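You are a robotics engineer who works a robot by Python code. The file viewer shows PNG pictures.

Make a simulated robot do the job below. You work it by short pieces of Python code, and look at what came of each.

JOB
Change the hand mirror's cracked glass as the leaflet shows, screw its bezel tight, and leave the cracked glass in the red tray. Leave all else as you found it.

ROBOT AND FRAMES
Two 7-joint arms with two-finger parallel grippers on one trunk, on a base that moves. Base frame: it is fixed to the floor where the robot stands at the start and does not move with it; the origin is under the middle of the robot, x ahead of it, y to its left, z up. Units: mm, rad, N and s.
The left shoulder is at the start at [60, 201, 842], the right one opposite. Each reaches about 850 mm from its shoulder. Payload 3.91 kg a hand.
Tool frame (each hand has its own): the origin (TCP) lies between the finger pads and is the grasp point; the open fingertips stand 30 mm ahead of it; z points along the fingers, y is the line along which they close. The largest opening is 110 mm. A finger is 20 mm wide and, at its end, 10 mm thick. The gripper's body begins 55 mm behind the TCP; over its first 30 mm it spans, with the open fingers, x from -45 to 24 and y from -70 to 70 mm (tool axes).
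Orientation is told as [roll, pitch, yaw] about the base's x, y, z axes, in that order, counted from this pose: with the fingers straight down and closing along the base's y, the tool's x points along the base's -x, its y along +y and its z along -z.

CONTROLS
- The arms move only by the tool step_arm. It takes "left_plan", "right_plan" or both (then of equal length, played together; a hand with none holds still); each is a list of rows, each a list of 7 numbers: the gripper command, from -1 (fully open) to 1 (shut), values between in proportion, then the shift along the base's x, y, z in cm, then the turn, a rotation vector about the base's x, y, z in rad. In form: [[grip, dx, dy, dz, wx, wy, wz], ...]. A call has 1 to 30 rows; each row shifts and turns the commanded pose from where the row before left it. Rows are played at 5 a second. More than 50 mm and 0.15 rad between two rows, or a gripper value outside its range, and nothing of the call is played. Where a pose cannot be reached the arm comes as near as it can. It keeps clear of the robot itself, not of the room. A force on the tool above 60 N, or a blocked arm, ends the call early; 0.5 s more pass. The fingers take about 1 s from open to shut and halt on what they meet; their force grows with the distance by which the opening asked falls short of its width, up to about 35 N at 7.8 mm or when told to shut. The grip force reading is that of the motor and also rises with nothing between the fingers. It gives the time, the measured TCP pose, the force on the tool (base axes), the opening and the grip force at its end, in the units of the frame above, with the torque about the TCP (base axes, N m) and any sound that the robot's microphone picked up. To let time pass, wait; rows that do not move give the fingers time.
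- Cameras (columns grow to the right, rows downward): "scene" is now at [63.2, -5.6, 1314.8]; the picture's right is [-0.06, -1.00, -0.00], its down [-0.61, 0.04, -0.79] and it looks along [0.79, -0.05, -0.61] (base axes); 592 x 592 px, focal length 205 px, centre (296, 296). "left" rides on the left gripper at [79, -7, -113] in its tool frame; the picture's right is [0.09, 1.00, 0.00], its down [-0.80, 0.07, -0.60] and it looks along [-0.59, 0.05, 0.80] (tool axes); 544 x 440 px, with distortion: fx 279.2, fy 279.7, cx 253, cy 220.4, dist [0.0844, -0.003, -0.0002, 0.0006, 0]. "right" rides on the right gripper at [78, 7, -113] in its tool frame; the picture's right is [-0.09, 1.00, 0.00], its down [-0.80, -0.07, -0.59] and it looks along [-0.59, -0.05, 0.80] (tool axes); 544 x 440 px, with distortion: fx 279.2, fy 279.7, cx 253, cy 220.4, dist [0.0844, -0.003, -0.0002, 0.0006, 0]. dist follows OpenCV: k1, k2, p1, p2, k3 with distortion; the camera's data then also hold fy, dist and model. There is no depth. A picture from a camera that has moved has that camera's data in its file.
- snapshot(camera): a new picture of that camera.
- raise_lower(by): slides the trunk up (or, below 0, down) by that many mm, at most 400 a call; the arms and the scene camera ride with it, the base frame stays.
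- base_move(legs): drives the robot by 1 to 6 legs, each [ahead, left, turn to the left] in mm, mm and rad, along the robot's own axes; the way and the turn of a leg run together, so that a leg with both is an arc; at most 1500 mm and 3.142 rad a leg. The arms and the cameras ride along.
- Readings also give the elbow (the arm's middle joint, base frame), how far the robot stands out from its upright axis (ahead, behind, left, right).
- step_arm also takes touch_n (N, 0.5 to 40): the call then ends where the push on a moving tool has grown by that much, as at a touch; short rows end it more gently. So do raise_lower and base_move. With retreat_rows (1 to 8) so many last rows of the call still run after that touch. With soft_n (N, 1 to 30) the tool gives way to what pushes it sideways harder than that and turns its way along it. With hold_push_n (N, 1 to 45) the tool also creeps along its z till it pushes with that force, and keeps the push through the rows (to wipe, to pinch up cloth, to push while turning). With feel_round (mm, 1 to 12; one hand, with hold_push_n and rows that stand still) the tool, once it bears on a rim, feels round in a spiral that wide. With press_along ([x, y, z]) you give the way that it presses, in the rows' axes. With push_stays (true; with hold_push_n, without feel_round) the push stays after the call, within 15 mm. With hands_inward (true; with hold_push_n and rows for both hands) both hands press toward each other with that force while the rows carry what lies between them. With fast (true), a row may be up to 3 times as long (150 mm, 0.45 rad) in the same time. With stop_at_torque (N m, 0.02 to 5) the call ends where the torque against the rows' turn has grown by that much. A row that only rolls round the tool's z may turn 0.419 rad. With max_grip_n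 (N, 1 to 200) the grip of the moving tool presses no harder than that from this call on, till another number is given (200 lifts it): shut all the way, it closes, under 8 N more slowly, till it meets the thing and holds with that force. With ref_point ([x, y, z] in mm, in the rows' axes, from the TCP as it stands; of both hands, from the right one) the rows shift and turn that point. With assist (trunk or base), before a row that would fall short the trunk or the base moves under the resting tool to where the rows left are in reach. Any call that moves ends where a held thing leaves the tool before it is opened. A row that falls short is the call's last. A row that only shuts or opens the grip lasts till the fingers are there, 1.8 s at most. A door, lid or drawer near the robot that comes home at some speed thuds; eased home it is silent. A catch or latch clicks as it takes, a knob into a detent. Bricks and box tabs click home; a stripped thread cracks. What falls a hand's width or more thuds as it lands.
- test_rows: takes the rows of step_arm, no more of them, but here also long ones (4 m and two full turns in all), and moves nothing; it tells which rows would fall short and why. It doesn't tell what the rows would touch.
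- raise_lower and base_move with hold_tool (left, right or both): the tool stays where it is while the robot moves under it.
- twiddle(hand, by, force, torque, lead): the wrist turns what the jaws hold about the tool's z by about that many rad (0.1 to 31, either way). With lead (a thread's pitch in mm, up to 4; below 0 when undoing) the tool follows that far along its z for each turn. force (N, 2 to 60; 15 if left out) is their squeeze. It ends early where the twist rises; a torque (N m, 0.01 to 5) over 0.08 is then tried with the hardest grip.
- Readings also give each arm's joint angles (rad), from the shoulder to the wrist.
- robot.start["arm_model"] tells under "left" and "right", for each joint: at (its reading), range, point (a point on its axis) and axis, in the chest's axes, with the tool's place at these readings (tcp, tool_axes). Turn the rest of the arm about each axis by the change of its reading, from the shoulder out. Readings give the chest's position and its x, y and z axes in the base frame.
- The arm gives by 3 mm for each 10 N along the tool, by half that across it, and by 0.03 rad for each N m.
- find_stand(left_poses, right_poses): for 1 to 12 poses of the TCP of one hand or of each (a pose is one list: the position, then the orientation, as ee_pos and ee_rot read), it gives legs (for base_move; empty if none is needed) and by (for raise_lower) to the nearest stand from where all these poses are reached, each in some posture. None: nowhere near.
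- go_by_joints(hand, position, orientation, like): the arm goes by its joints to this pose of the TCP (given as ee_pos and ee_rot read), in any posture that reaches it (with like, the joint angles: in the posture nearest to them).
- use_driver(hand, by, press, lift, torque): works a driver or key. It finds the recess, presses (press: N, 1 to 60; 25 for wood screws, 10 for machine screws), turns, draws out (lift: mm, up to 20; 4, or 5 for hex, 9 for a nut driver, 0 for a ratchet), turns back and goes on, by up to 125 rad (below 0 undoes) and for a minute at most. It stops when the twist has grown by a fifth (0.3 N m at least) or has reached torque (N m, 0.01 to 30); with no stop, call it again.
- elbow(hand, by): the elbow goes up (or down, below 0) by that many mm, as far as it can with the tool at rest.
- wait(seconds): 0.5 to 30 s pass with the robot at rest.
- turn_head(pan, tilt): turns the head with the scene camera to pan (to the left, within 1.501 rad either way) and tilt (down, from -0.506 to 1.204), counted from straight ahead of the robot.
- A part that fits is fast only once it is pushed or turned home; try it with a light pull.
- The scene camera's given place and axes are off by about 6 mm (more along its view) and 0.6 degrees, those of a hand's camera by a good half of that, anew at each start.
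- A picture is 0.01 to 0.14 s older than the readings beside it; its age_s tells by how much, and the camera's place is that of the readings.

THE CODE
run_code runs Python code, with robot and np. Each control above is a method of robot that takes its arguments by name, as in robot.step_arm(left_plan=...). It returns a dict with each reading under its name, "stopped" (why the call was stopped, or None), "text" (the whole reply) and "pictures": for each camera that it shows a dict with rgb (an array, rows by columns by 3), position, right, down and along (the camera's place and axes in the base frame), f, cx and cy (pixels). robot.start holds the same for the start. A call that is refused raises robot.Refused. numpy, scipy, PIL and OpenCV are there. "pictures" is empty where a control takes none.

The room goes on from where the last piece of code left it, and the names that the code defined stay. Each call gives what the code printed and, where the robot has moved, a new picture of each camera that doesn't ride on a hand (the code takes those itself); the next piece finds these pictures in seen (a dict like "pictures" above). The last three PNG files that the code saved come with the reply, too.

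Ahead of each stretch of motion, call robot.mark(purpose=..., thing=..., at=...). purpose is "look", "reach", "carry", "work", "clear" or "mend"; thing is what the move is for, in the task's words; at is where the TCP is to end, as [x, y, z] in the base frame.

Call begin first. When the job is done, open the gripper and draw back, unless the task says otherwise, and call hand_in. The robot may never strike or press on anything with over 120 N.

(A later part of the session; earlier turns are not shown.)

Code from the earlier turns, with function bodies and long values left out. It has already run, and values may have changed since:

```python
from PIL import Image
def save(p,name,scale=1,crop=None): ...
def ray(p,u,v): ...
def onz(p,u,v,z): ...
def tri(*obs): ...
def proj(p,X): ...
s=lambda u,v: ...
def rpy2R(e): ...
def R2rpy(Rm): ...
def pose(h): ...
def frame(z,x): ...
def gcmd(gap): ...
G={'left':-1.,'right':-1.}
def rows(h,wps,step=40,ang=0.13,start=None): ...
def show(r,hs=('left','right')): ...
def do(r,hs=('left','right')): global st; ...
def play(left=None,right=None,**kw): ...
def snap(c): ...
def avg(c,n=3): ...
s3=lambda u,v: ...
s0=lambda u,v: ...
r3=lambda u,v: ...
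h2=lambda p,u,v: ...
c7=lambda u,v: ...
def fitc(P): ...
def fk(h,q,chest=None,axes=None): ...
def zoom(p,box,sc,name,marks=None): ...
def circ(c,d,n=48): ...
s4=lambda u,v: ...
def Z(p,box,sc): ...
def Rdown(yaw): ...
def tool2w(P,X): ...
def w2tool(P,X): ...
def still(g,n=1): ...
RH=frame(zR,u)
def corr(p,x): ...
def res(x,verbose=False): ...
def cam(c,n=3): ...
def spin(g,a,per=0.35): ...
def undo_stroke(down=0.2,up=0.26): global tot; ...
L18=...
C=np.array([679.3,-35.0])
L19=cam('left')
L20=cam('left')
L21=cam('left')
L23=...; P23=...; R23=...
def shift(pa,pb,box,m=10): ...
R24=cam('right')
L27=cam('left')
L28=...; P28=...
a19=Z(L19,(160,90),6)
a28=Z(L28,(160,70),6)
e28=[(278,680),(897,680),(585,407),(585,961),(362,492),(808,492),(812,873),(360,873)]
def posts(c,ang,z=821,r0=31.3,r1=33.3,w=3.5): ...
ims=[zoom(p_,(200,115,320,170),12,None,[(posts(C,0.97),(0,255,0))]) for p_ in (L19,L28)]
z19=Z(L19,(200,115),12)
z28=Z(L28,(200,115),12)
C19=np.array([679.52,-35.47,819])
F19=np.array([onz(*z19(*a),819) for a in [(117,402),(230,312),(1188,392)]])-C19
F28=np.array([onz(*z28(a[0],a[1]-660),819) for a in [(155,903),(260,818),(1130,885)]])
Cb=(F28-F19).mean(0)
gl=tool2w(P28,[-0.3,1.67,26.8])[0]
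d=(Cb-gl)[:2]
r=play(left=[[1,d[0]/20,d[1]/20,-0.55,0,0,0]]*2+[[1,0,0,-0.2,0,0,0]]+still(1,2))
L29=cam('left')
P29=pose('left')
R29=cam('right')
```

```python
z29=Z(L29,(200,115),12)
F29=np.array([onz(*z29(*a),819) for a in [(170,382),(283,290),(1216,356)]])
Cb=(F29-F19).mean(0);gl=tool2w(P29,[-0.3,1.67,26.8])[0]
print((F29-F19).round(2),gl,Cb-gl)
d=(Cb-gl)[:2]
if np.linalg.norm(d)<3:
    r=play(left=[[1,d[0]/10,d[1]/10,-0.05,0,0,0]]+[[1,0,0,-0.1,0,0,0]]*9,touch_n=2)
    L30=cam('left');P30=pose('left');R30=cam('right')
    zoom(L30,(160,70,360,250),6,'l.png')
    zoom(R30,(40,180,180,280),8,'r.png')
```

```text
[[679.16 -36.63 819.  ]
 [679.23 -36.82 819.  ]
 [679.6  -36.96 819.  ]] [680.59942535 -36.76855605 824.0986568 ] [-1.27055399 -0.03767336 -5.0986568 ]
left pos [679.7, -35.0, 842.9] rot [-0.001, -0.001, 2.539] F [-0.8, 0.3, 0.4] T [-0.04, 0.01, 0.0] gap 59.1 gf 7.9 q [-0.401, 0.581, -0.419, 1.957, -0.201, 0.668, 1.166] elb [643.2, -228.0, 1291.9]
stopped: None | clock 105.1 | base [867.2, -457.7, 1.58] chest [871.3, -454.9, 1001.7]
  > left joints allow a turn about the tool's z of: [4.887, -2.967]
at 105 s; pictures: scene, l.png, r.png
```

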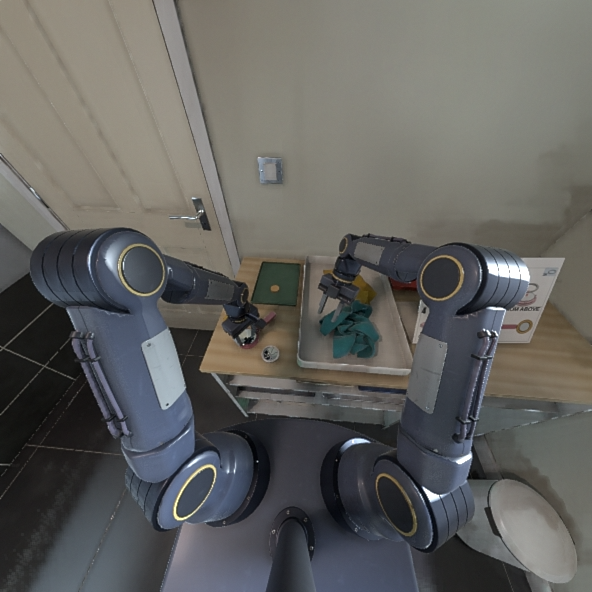

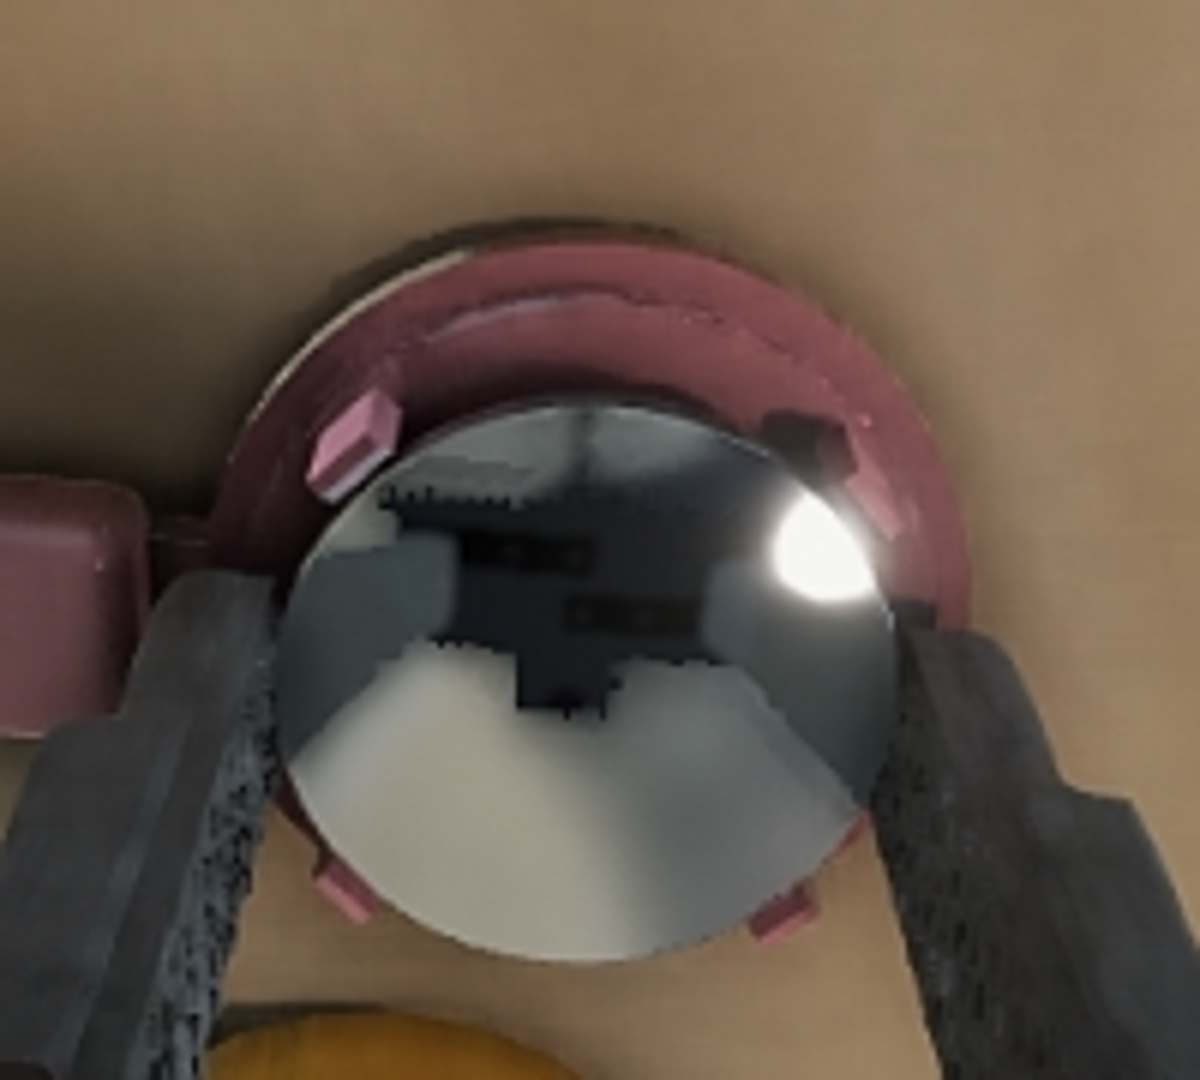

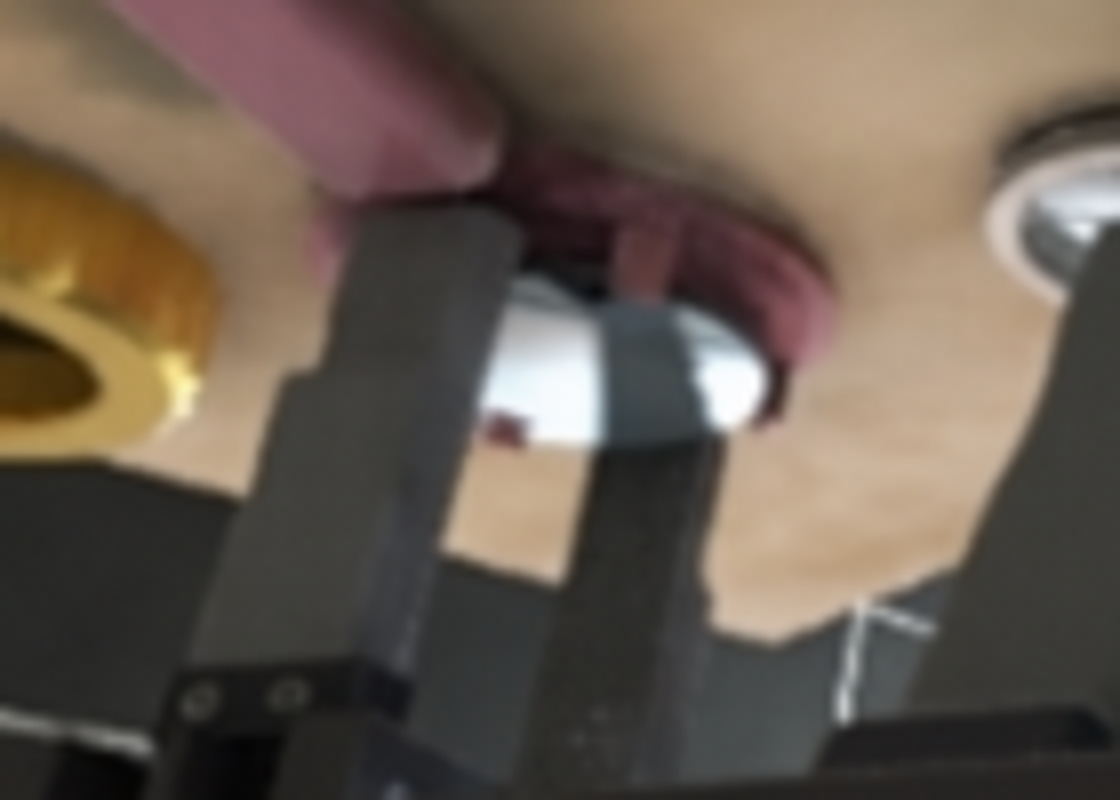

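```python
robot.mark(purpose='clear',thing='new glass',at=[*C,858])
g=gcmd(64.5)
r=play(left=still(g)+[[g,0,0,0.5,0,0,0],[g,0,0,1.0,0,0,0]])
L31=cam('left');P31=pose('left');R31=cam('right')
robot.mark(purpose='reach',thing='white ring',at=[767,-86,836])
r=play(left=rows('left',[([750,-77,860],None,gcmd(72),28),([767.3,-86.2,846],Rdown(2.54),None,12)])+still(gcmd(72),1))
L32=cam('left');P32=pose('left');R32=cam('right')
Image.fromarray(np.hstack([zoom(p_,(160,70,360,250),4,None) for p_ in (L31,L32)])).save('l.png')
zoom(R32,(70,180,200,250),11,'r.png')
Image.fromarray(np.vstack([np.clip(zoom(p_,(330,222,425,268),14,None)*1.6,0,255).astype('uint8') for p_ in (R23,R24)])).save('a.png')
```

```text
left pos [679.5, -34.5, 857.7] rot [-0.001, 0.001, 2.539] F [0.1, 0.4, 0.5] T [0.0, 0.0, 0.0] gap 63.9 gf 0.0 q [-0.421, 0.546, -0.424, 1.946, -0.204, 0.716, 1.169] elb [637.1, -236.7, 1296.9]
stopped: None | clock 106.4 | base [867.2, -457.7, 1.58] chest [871.3, -455.0, 1001.7]
  > left joints allow a turn about the tool's z of: [4.887, -2.967]
left pos [767.3, -84.8, 846.2] rot [0.001, 0.001, 2.539] F [0.1, -0.6, 0.8] T [-0.01, 0.01, 0.01] gap 72.0 gf 0.1 q [-0.67, 0.599, -0.405, 2.084, -0.187, 0.618, 1.44] elb [684.7, -248.9, 1304.6]
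stopped: None | clock 108.0 | base [867.2, -457.7, 1.58] chest [871.5, -455.0, 1001.7]
  > left joints allow a turn about the tool's z of: [5.236, -2.618]
at 108 s; pictures: scene, l.png, r.png, a.png
```

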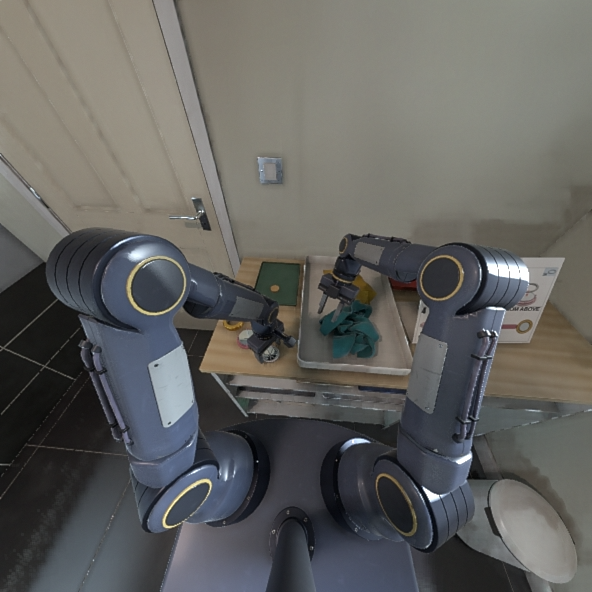

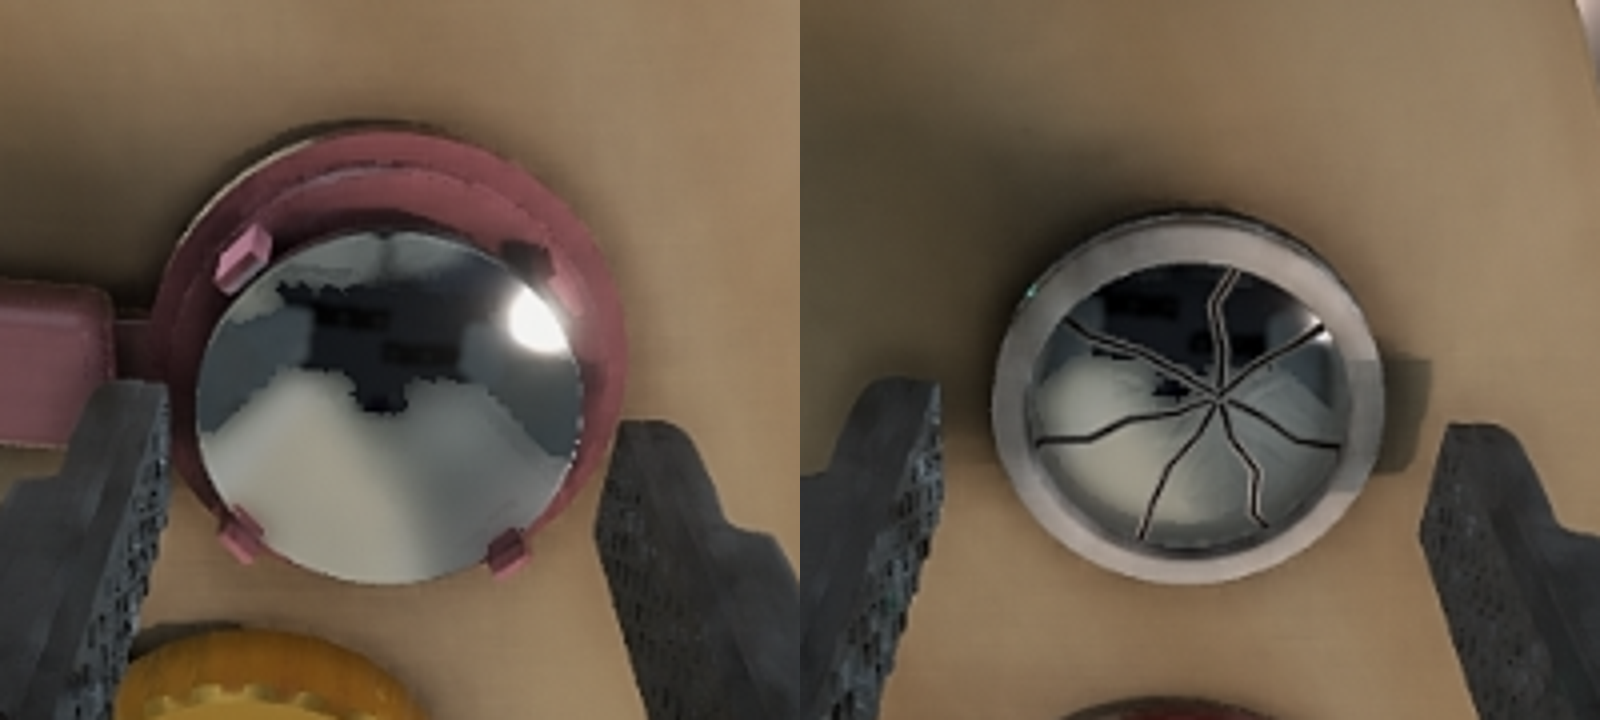

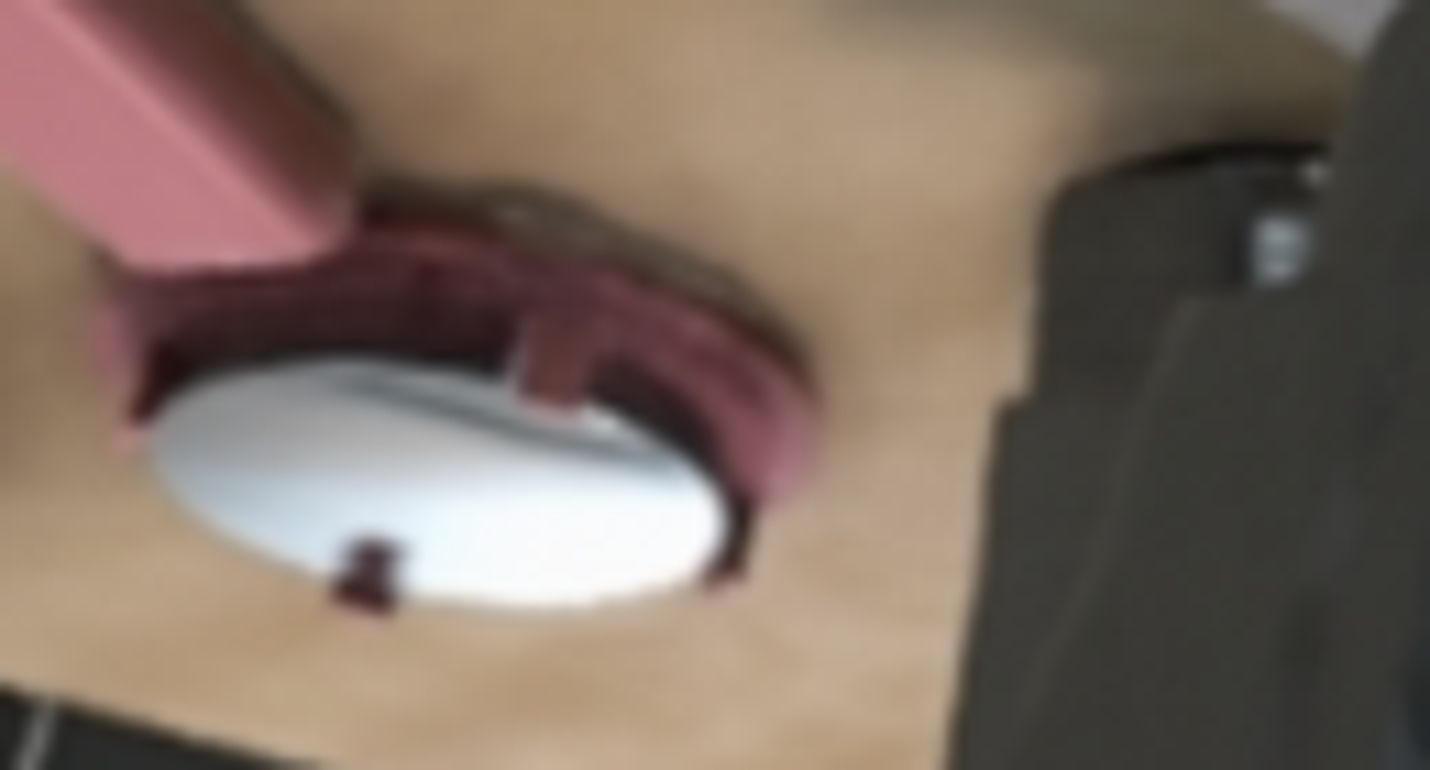

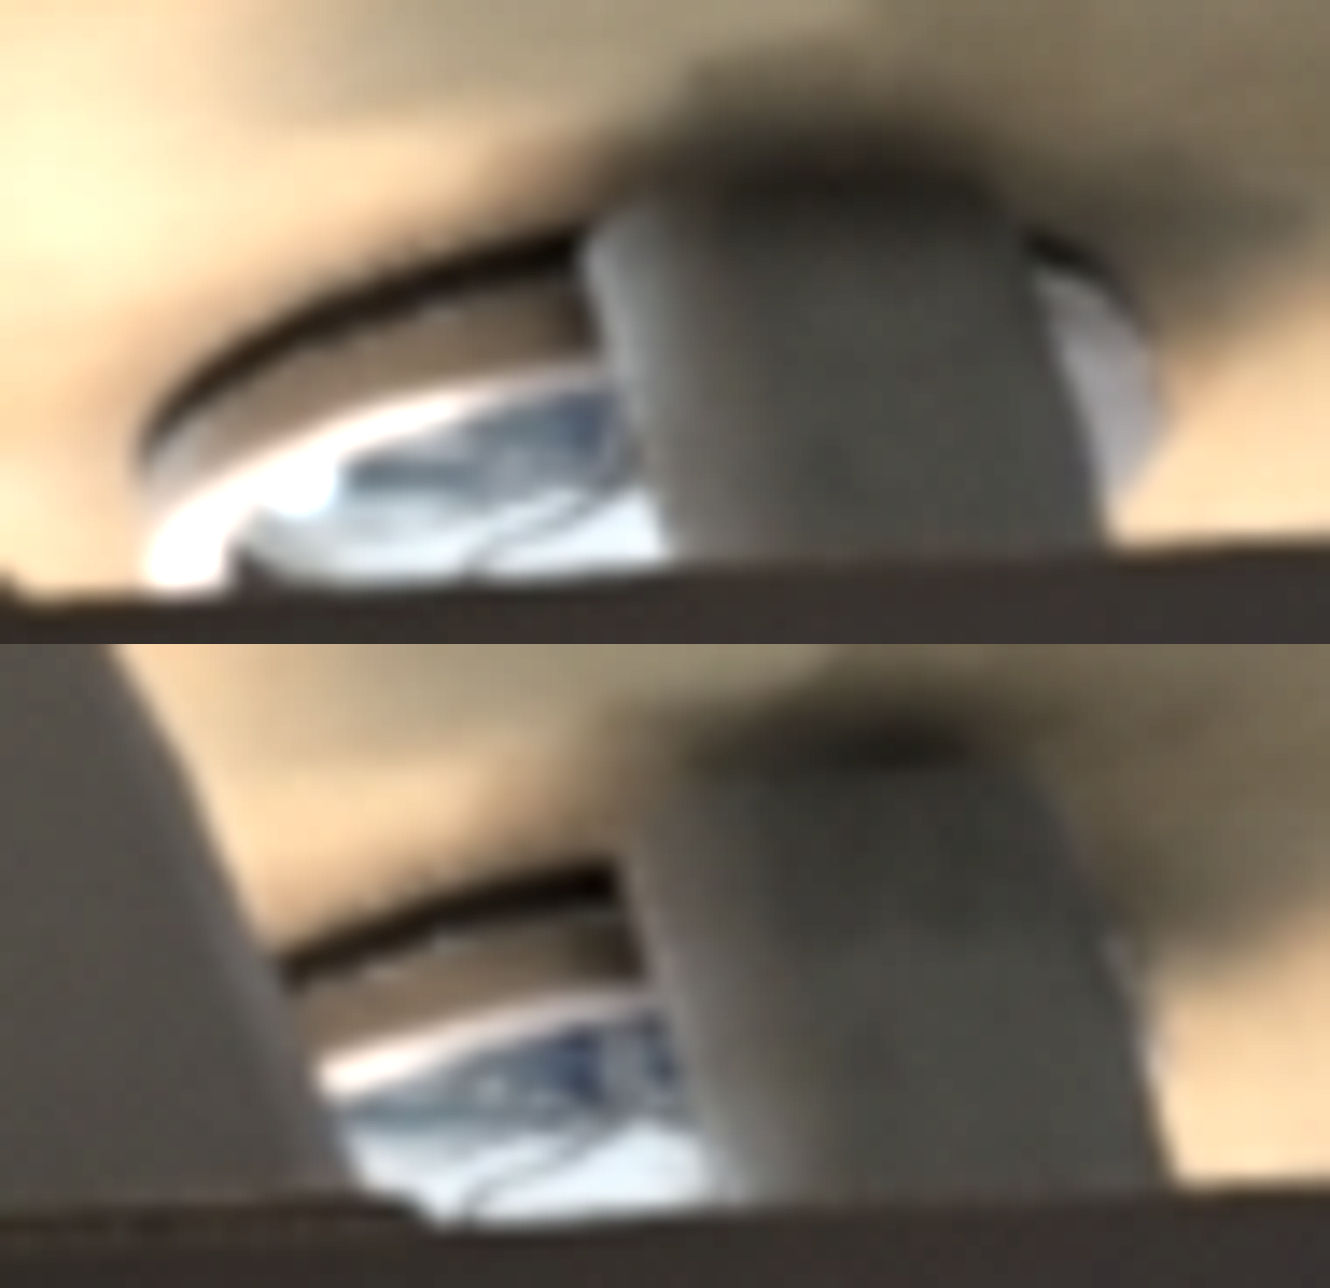

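```python
a32=Z(L32,(160,70),4);a23=Z(L23,(140,70),5)
e32=[(192,410),(586,410),(390,586),(250,535),(535,530),(222,305),(560,312)]
e23=[(333,560),(849,560),(588,793),(400,715),(775,718),(375,425),(812,432)]
for z in (805,807,809):
    c,d,e=fitc([onz(*a32(*a),z) for a in e32]);c2,d2,e2=fitc([onz(*a23(*a),z) for a in e23]);print(z,w2tool(P32,[*c,z]).round(2),d,e,w2tool(P23,[*c2,z]).round(2),d2,e2)
c,d,e=fitc([onz(*a32(*a),806) for a in e32])
d=(np.array([*c,0])-tool2w(P32,[0,1.65,30])[0])[:2];print(d)
g=G['left']
r=play(left=[[g,d[0]/10,d[1]/10,-0.6,0,0,0],[g,0,0,-0.4,0,0,0]]+still(g,2)+still(1),max_grip_n=8)
L33=cam('left');P33=pose('left')
robot.mark(purpose='carry',thing='white ring',at=[*C,849])
r=play(left=[[1,0,0,0.3,0,0,0],[1,0,0,0.5,0,0,0]])
L34=cam('left');P34=pose('left');R34=cam('right')
Image.fromarray(np.hstack([zoom(p_,(160,70,360,250),4,None) for p_ in (L33,L34)])).save('l.png')
zoom(R34,(140,180,210,240),11,'r.png')
```

```text
805 [[ 2.24  1.42 41.2 ]] 60.11 0.24 [[ 0.3   1.28 29.  ]] 60.16 0.33
807 [[ 3.25  1.3  39.2 ]] 59.33 0.24 [[ 1.41  1.14 27.  ]] 59.32 0.32
809 [[ 4.26  1.17 37.21]] 58.55 0.24 [[ 2.54  1.   25.  ]] 58.48 0.32
[ 2.42747588 -1.32889843]
left pos [768.8, -87.7, 836.3] rot [-0.002, 0.0, 2.543] F [0.7, 0.4, 1.5] T [-0.04, 0.01, -0.04] gap 59.4 gf 8.7 q [-0.668, 0.627, -0.405, 2.094, -0.182, 0.579, 1.449] elb [691.0, -240.7, 1302.2]
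stopped: None | clock 110.5 | base [867.2, -457.7, 1.58] chest [871.5, -455.0, 1001.8]
  > left joints allow a turn about the tool's z of: [5.236, -2.618]
left pos [769.1, -88.0, 842.8] rot [0.001, 0.002, 2.544] F [0.1, 0.3, 0.0] T [-0.04, 0.01, 0.02] gap 59.4 gf 8.7 q [-0.675, 0.607, -0.407, 2.089, -0.183, 0.604, 1.449] elb [687.0, -247.7, 1305.5]
stopped: None | clock 111.3 | base [867.2, -457.7, 1.58] chest [871.5, -455.1, 1001.7]
  > left joints allow a turn about the tool's z of: [5.236, -2.618]
at 111 s; pictures: scene, l.png, r.png
```

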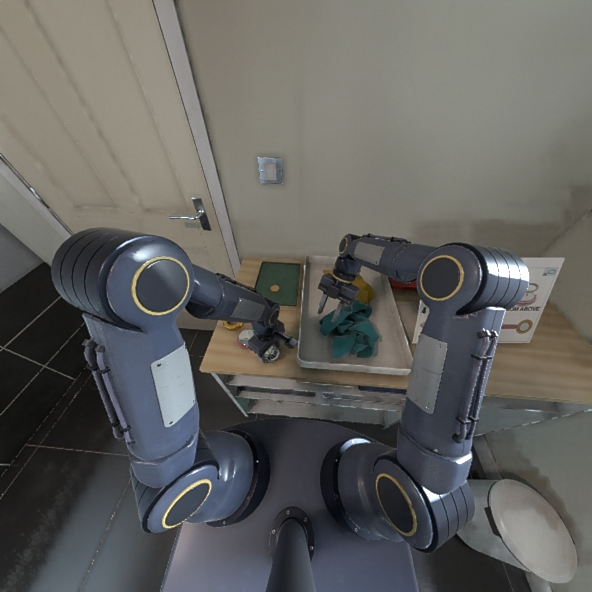

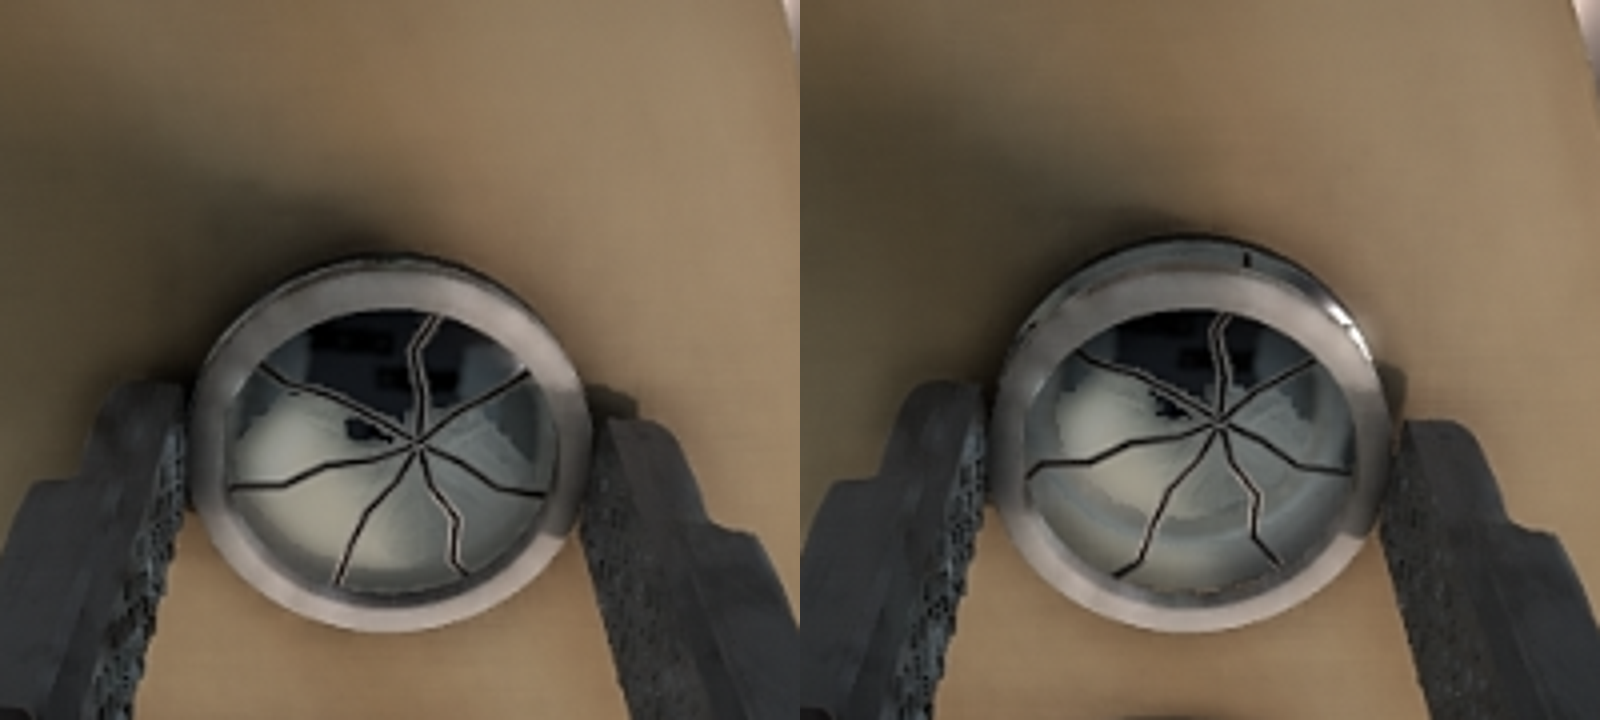

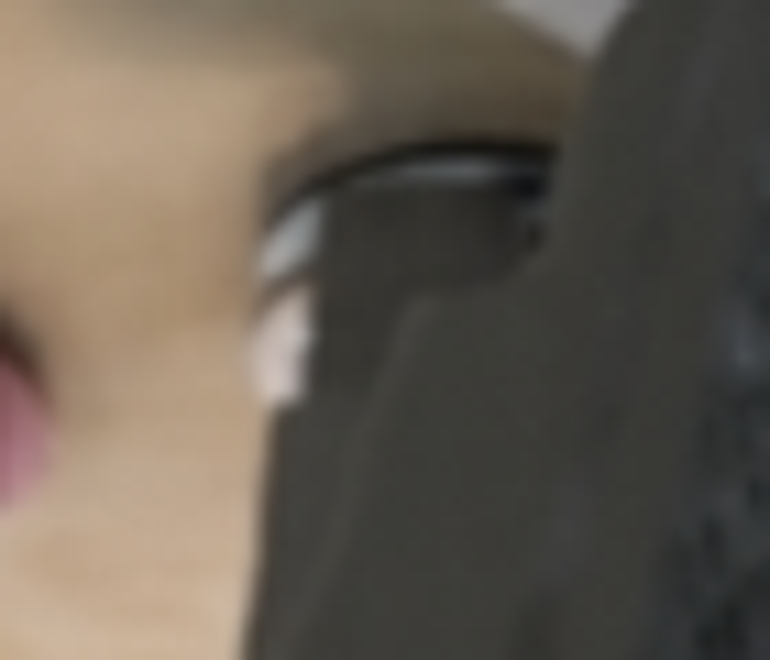

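```python
p=np.array([769.3,-87.6,843.7])
pl=rows('left',[([762,-83,858],None,None,8),([745,-73,865],None,None,14),([690,-41,865],None,None,17),([680,-35,857],None,None,8)],start=(p,Rdown(2.54)))
r=play(left=pl+still(1,2))
L35=cam('left');P35=pose('left');R35=cam('right')
zoom(L35,(200,115,320,170),12,'a.png')
zoom(L35,(160,70,360,250),6,'l.png')
zoom(R35,(40,180,180,280),8,'r.png')
```

```text
left pos [680.5, -34.6, 855.6] rot [0.001, 0.004, 2.544] F [-0.6, -0.5, -0.3] T [0.0, -0.02, 0.01] gap 59.4 gf 9.0 q [-0.429, 0.552, -0.435, 1.95, -0.195, 0.71, 1.171] elb [639.6, -233.9, 1296.8]
stopped: None | clock 114.0 | base [867.2, -457.7, 1.58] chest [871.3, -455.0, 1001.7]
  > left joints allow a turn about the tool's z of: [4.887, -2.967]
at 114 s; pictures: scene, a.png, l.png, r.png
```

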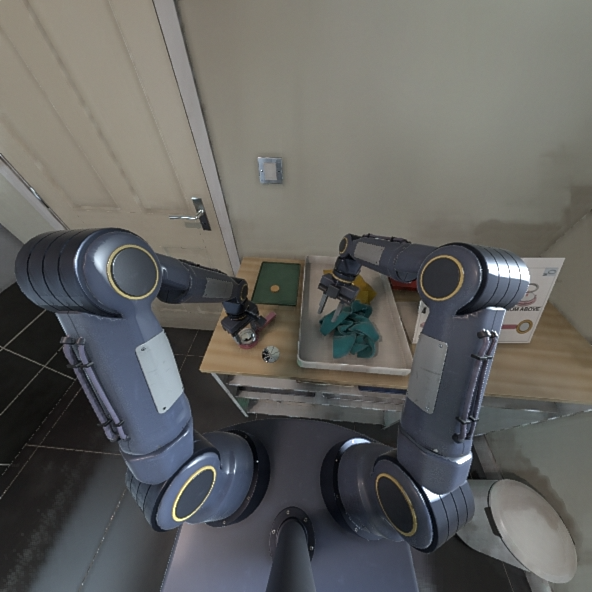

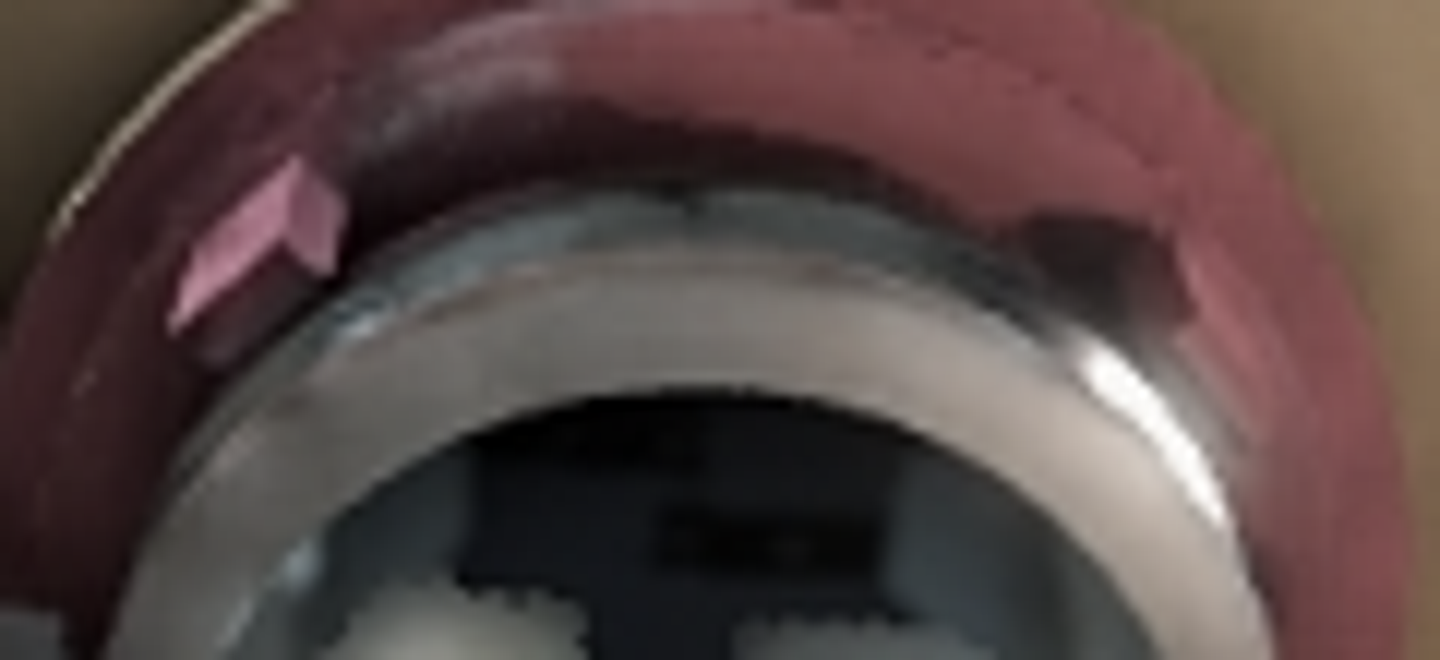

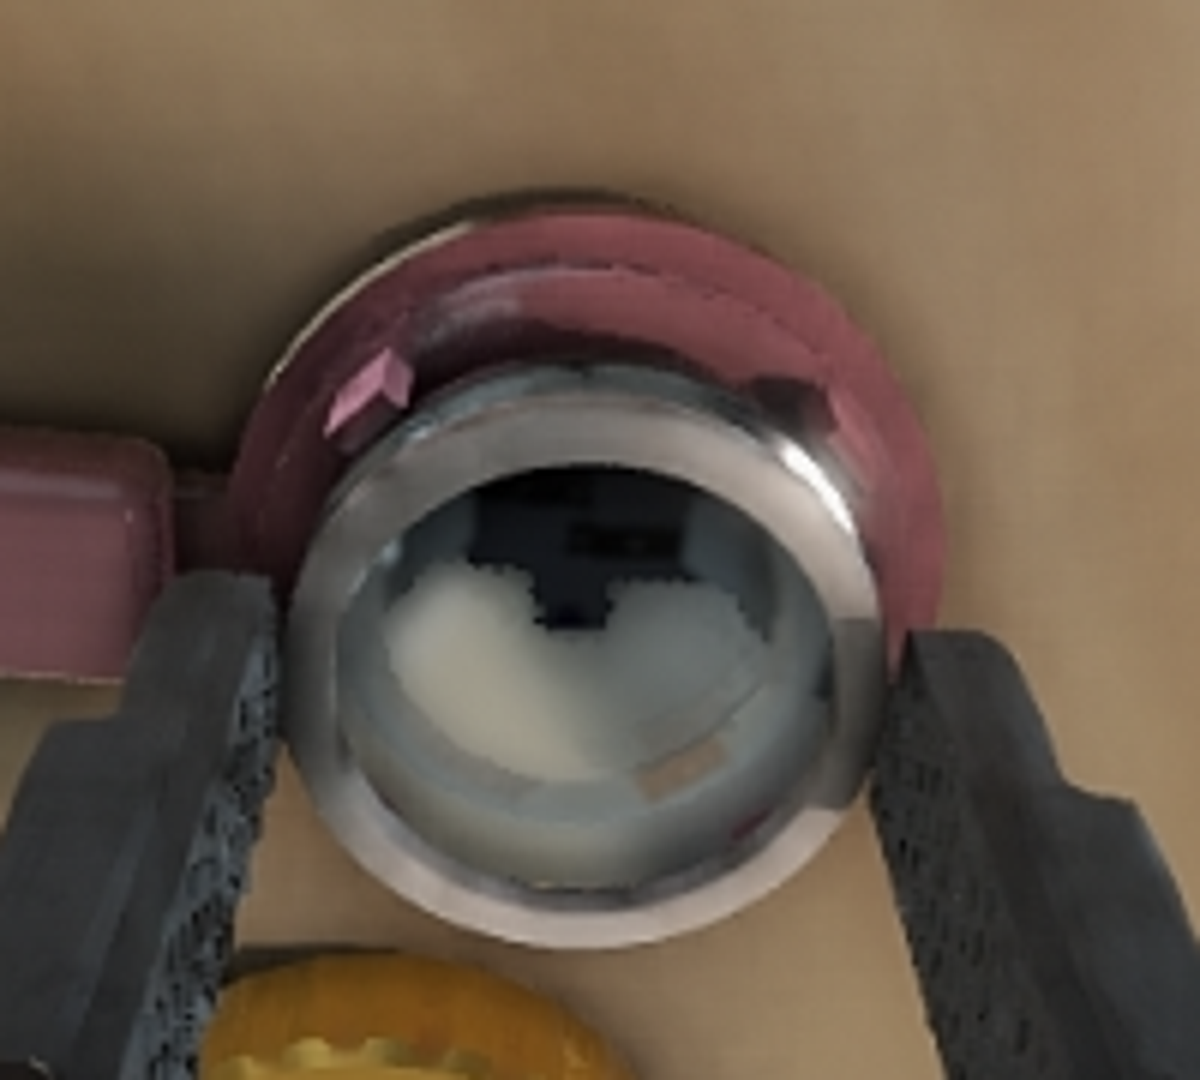

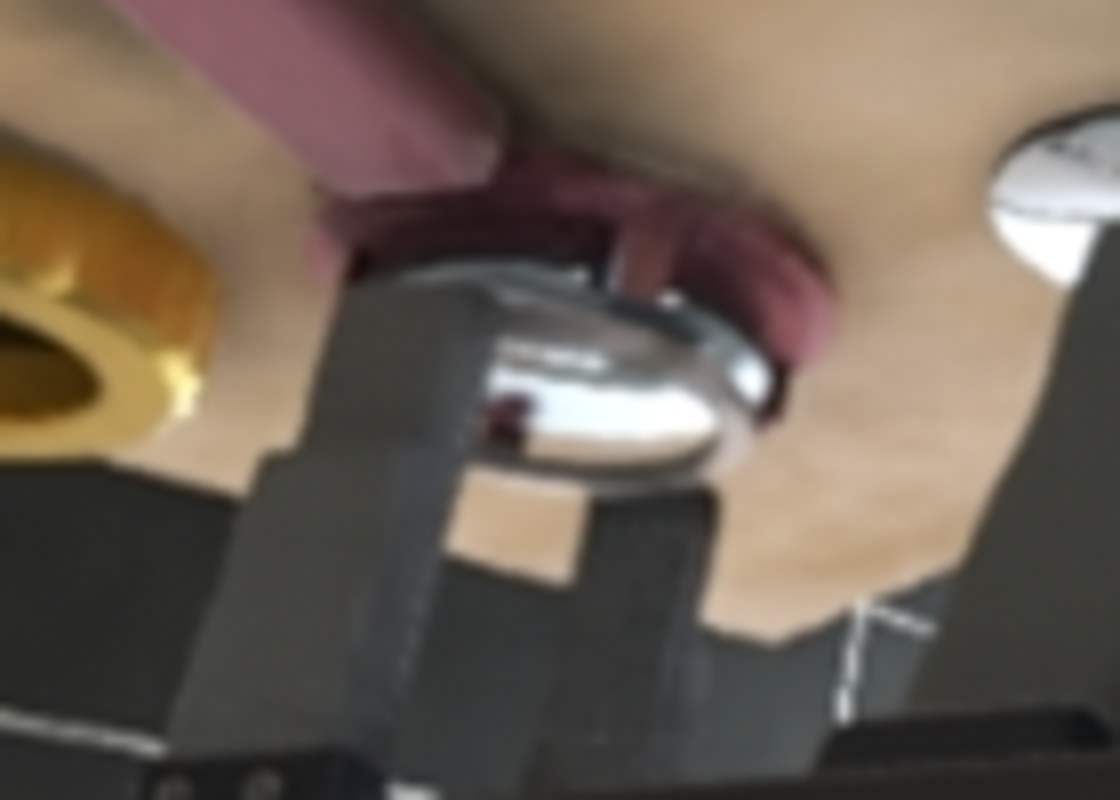

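```python
z35=Z(L35,(200,115),12);a35=Z(L35,(160,70),6)
F35=np.array([onz(*z35(*a),819) for a in [(170,328),(282,238),(1196,313)]])
Cb=(F35-F19).mean(0)
zr=P35[0][2]-30.5
c,dd,e=fitc([onz(*a35(*a),zr) for a in [(281,670),(889,670),(585,949),(365,862),(805,865),(325,520),(860,560)]])
print((F35-F19).round(2),c,dd,e)
d=Cb[:2]-c;print(d)
if np.linalg.norm(d)<3:
    r=play(left=[[1,d[0]/10,d[1]/10,-0.1,0,0,0]]+[[1,0,0,-0.1,0,0,0]]*8,touch_n=1.5)
    L36=cam('left');P36=pose('left');R36=cam('right')
    Image.fromarray(np.hstack([zoom(p_,(160,70,360,250),4,None) for p_ in (L36,L20)])).save('l.png')
    zoom(R36,(40,180,180,280),8,'r.png')
```

```text
[[679.73 -35.74 819.  ]
 [679.79 -35.91 819.  ]
 [680.24 -35.97 819.  ]] [678.62 -35.05] 59.64 0.36
[ 1.29758543 -0.82199415]
left pos [680.9, -36.5, 850.8] rot [0.001, 0.002, 2.544] F [-0.4, 0.2, -0.7] T [0.0, 0.02, 0.0] gap 59.4 gf 8.5 q [-0.426, 0.567, -0.433, 1.955, -0.194, 0.689, 1.173] elb [640.5, -230.3, 1298.7]
stopped: stopped in row 9 (left hand): the force on the tool changed by as much as was asked; the commanded pose now lies on the row's line, as far along as the tool got | clock 116.3 | base [867.2, -457.7, 1.58] chest [871.3, -454.9, 1001.7]
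  > left joints allow a turn about the tool's z of: [4.887, -2.967]
  > stopped in row 9 (left hand): the force on the tool changed by as much as was asked; the commanded pose now lies on the row's line, as far along as the tool got
at 116 s; pictures: scene, l.png, r.png
```

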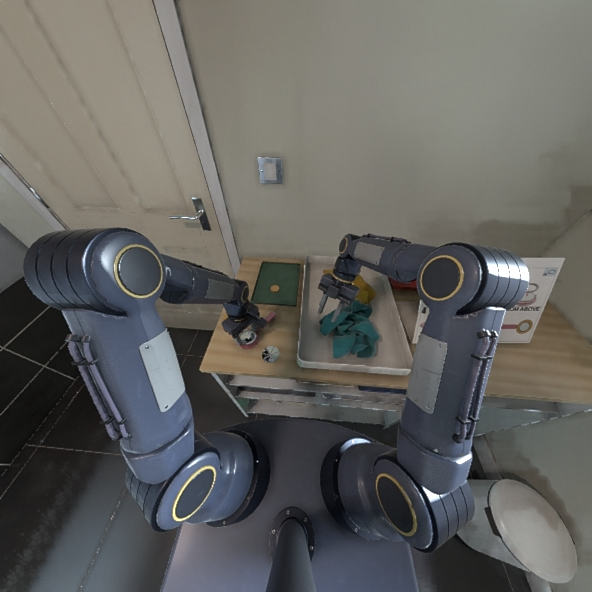

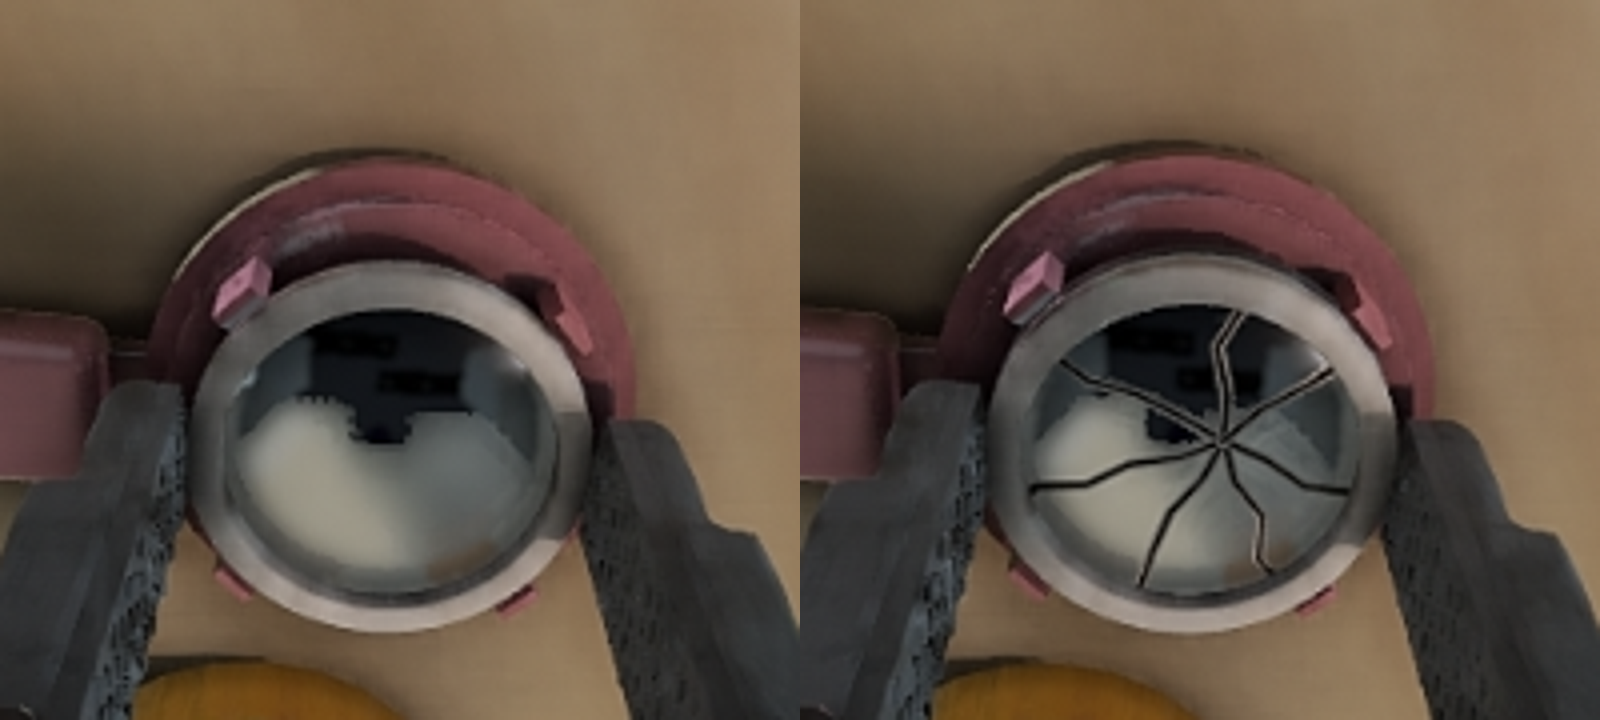

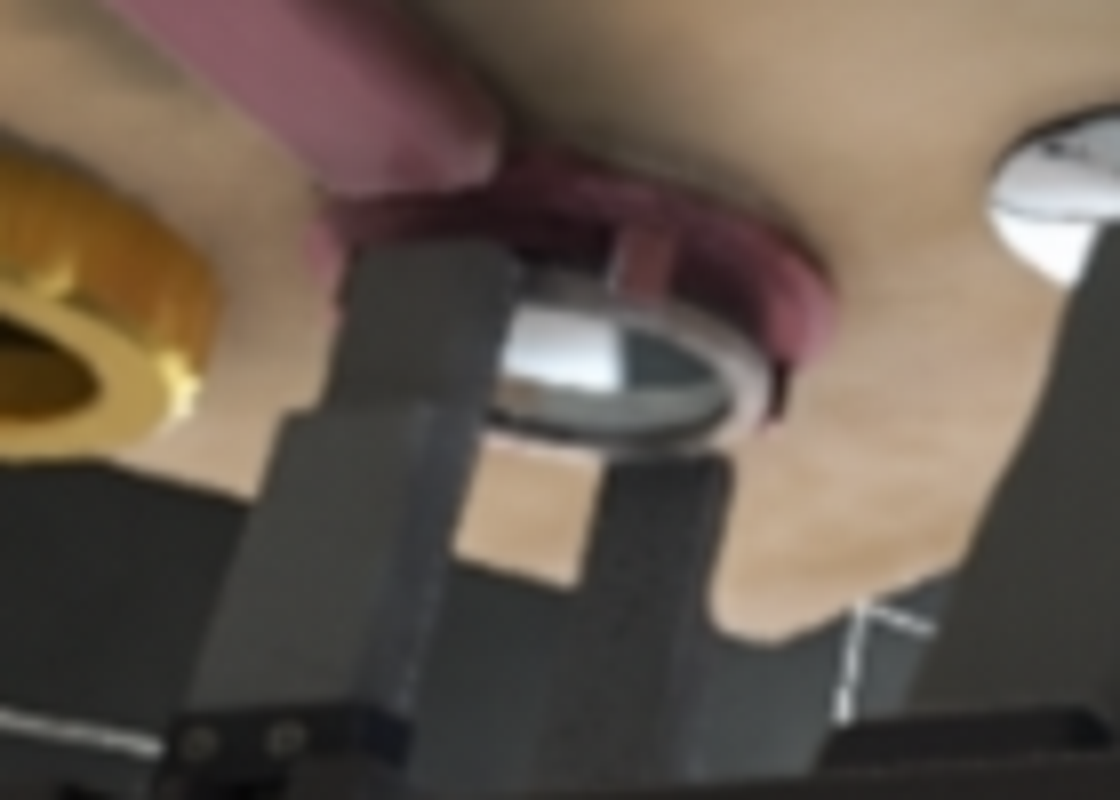

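```python
robot.mark(purpose='clear',thing='white ring',at=[*C,866])
g=gcmd(70)
r=play(left=still(g)+[[g,0,0,0.5,0,0,0],[g,0,0,1.0,0,0,0]])
L37=cam('left');P37=pose('left')
robot.mark(purpose='reach',thing='bezel and handle',at=[612.6,32.5,840.5])
plL=rows('left',[([625,20,866],None,gcmd(92),14),([612.6,32.5,857],Rdown(2.54),None,7)])
PHold=np.array([756.6,77.1,832.6])
plR=rows('right',[([860,48,925],None,gcmd(42),36),([785,74,890],None,None,30),(PHold+[4,0,28],RH,None,20),(PHold+[0,0,18],None,None,11)])
print(len(plL),len(plR))
r=play(left=plL+still(plL[-1][0],2),right=plR)
L38=cam('left');P38=pose('left');R38=cam('right');PR38=pose('right')
Image.fromarray(np.hstack([zoom(p_,(160,70,360,250),4,None) for p_ in (L37,L18)])).save('a.png')
zoom(L38,(140,70,380,260),5,'l.png')
zoom(R38,(150,100,370,280),5,'r.png')
```

```text
left pos [680.8, -36.0, 863.6] rot [0.001, 0.001, 2.544] F [0.2, -0.2, -0.7] T [0.03, 0.0, -0.01] gap 69.3 gf 0.0 q [-0.445, 0.532, -0.436, 1.943, -0.197, 0.738, 1.178] elb [641.2, -243.4, 1299.7]
stopped: None | clock 117.8 | base [867.2, -457.7, 1.58] chest [871.3, -454.9, 1001.7]
  > left joints allow a turn about the tool's z of: [4.712, -2.967]
9 9
left pos [613.3, 32.6, 859.1] rot [-0.003, 0.0, 2.542] F [-0.7, 0.7, -0.3] T [-0.04, 0.03, 0.0] gap 91.7 gf 0.1 q [-0.222, 0.634, -0.408, 1.676, -0.147, 0.833, 0.956] elb [614.2, -204.0, 1274.0]
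right pos [755.0, 76.6, 851.2] rot [0.002, -0.438, -2.163] F [0.4, -0.4, -0.1] T [-0.01, 0.0, -0.03] gap 42.0 gf 0.1 q [-0.487, 1.312, -0.103, 0.744, 0.171, 1.454, -2.089] elb [959.6, -108.8, 1132.6]
stopped: None | clock 120.8 | base [867.2, -457.7, 1.58] chest [871.1, -454.3, 1001.6]
  > left joints allow a turn about the tool's z of: [4.538, -2.793]
  > right joints allow a turn about the tool's z of: [5.411, -1.047]
at 121 s; pictures: scene, a.png, l.png, r.png
```

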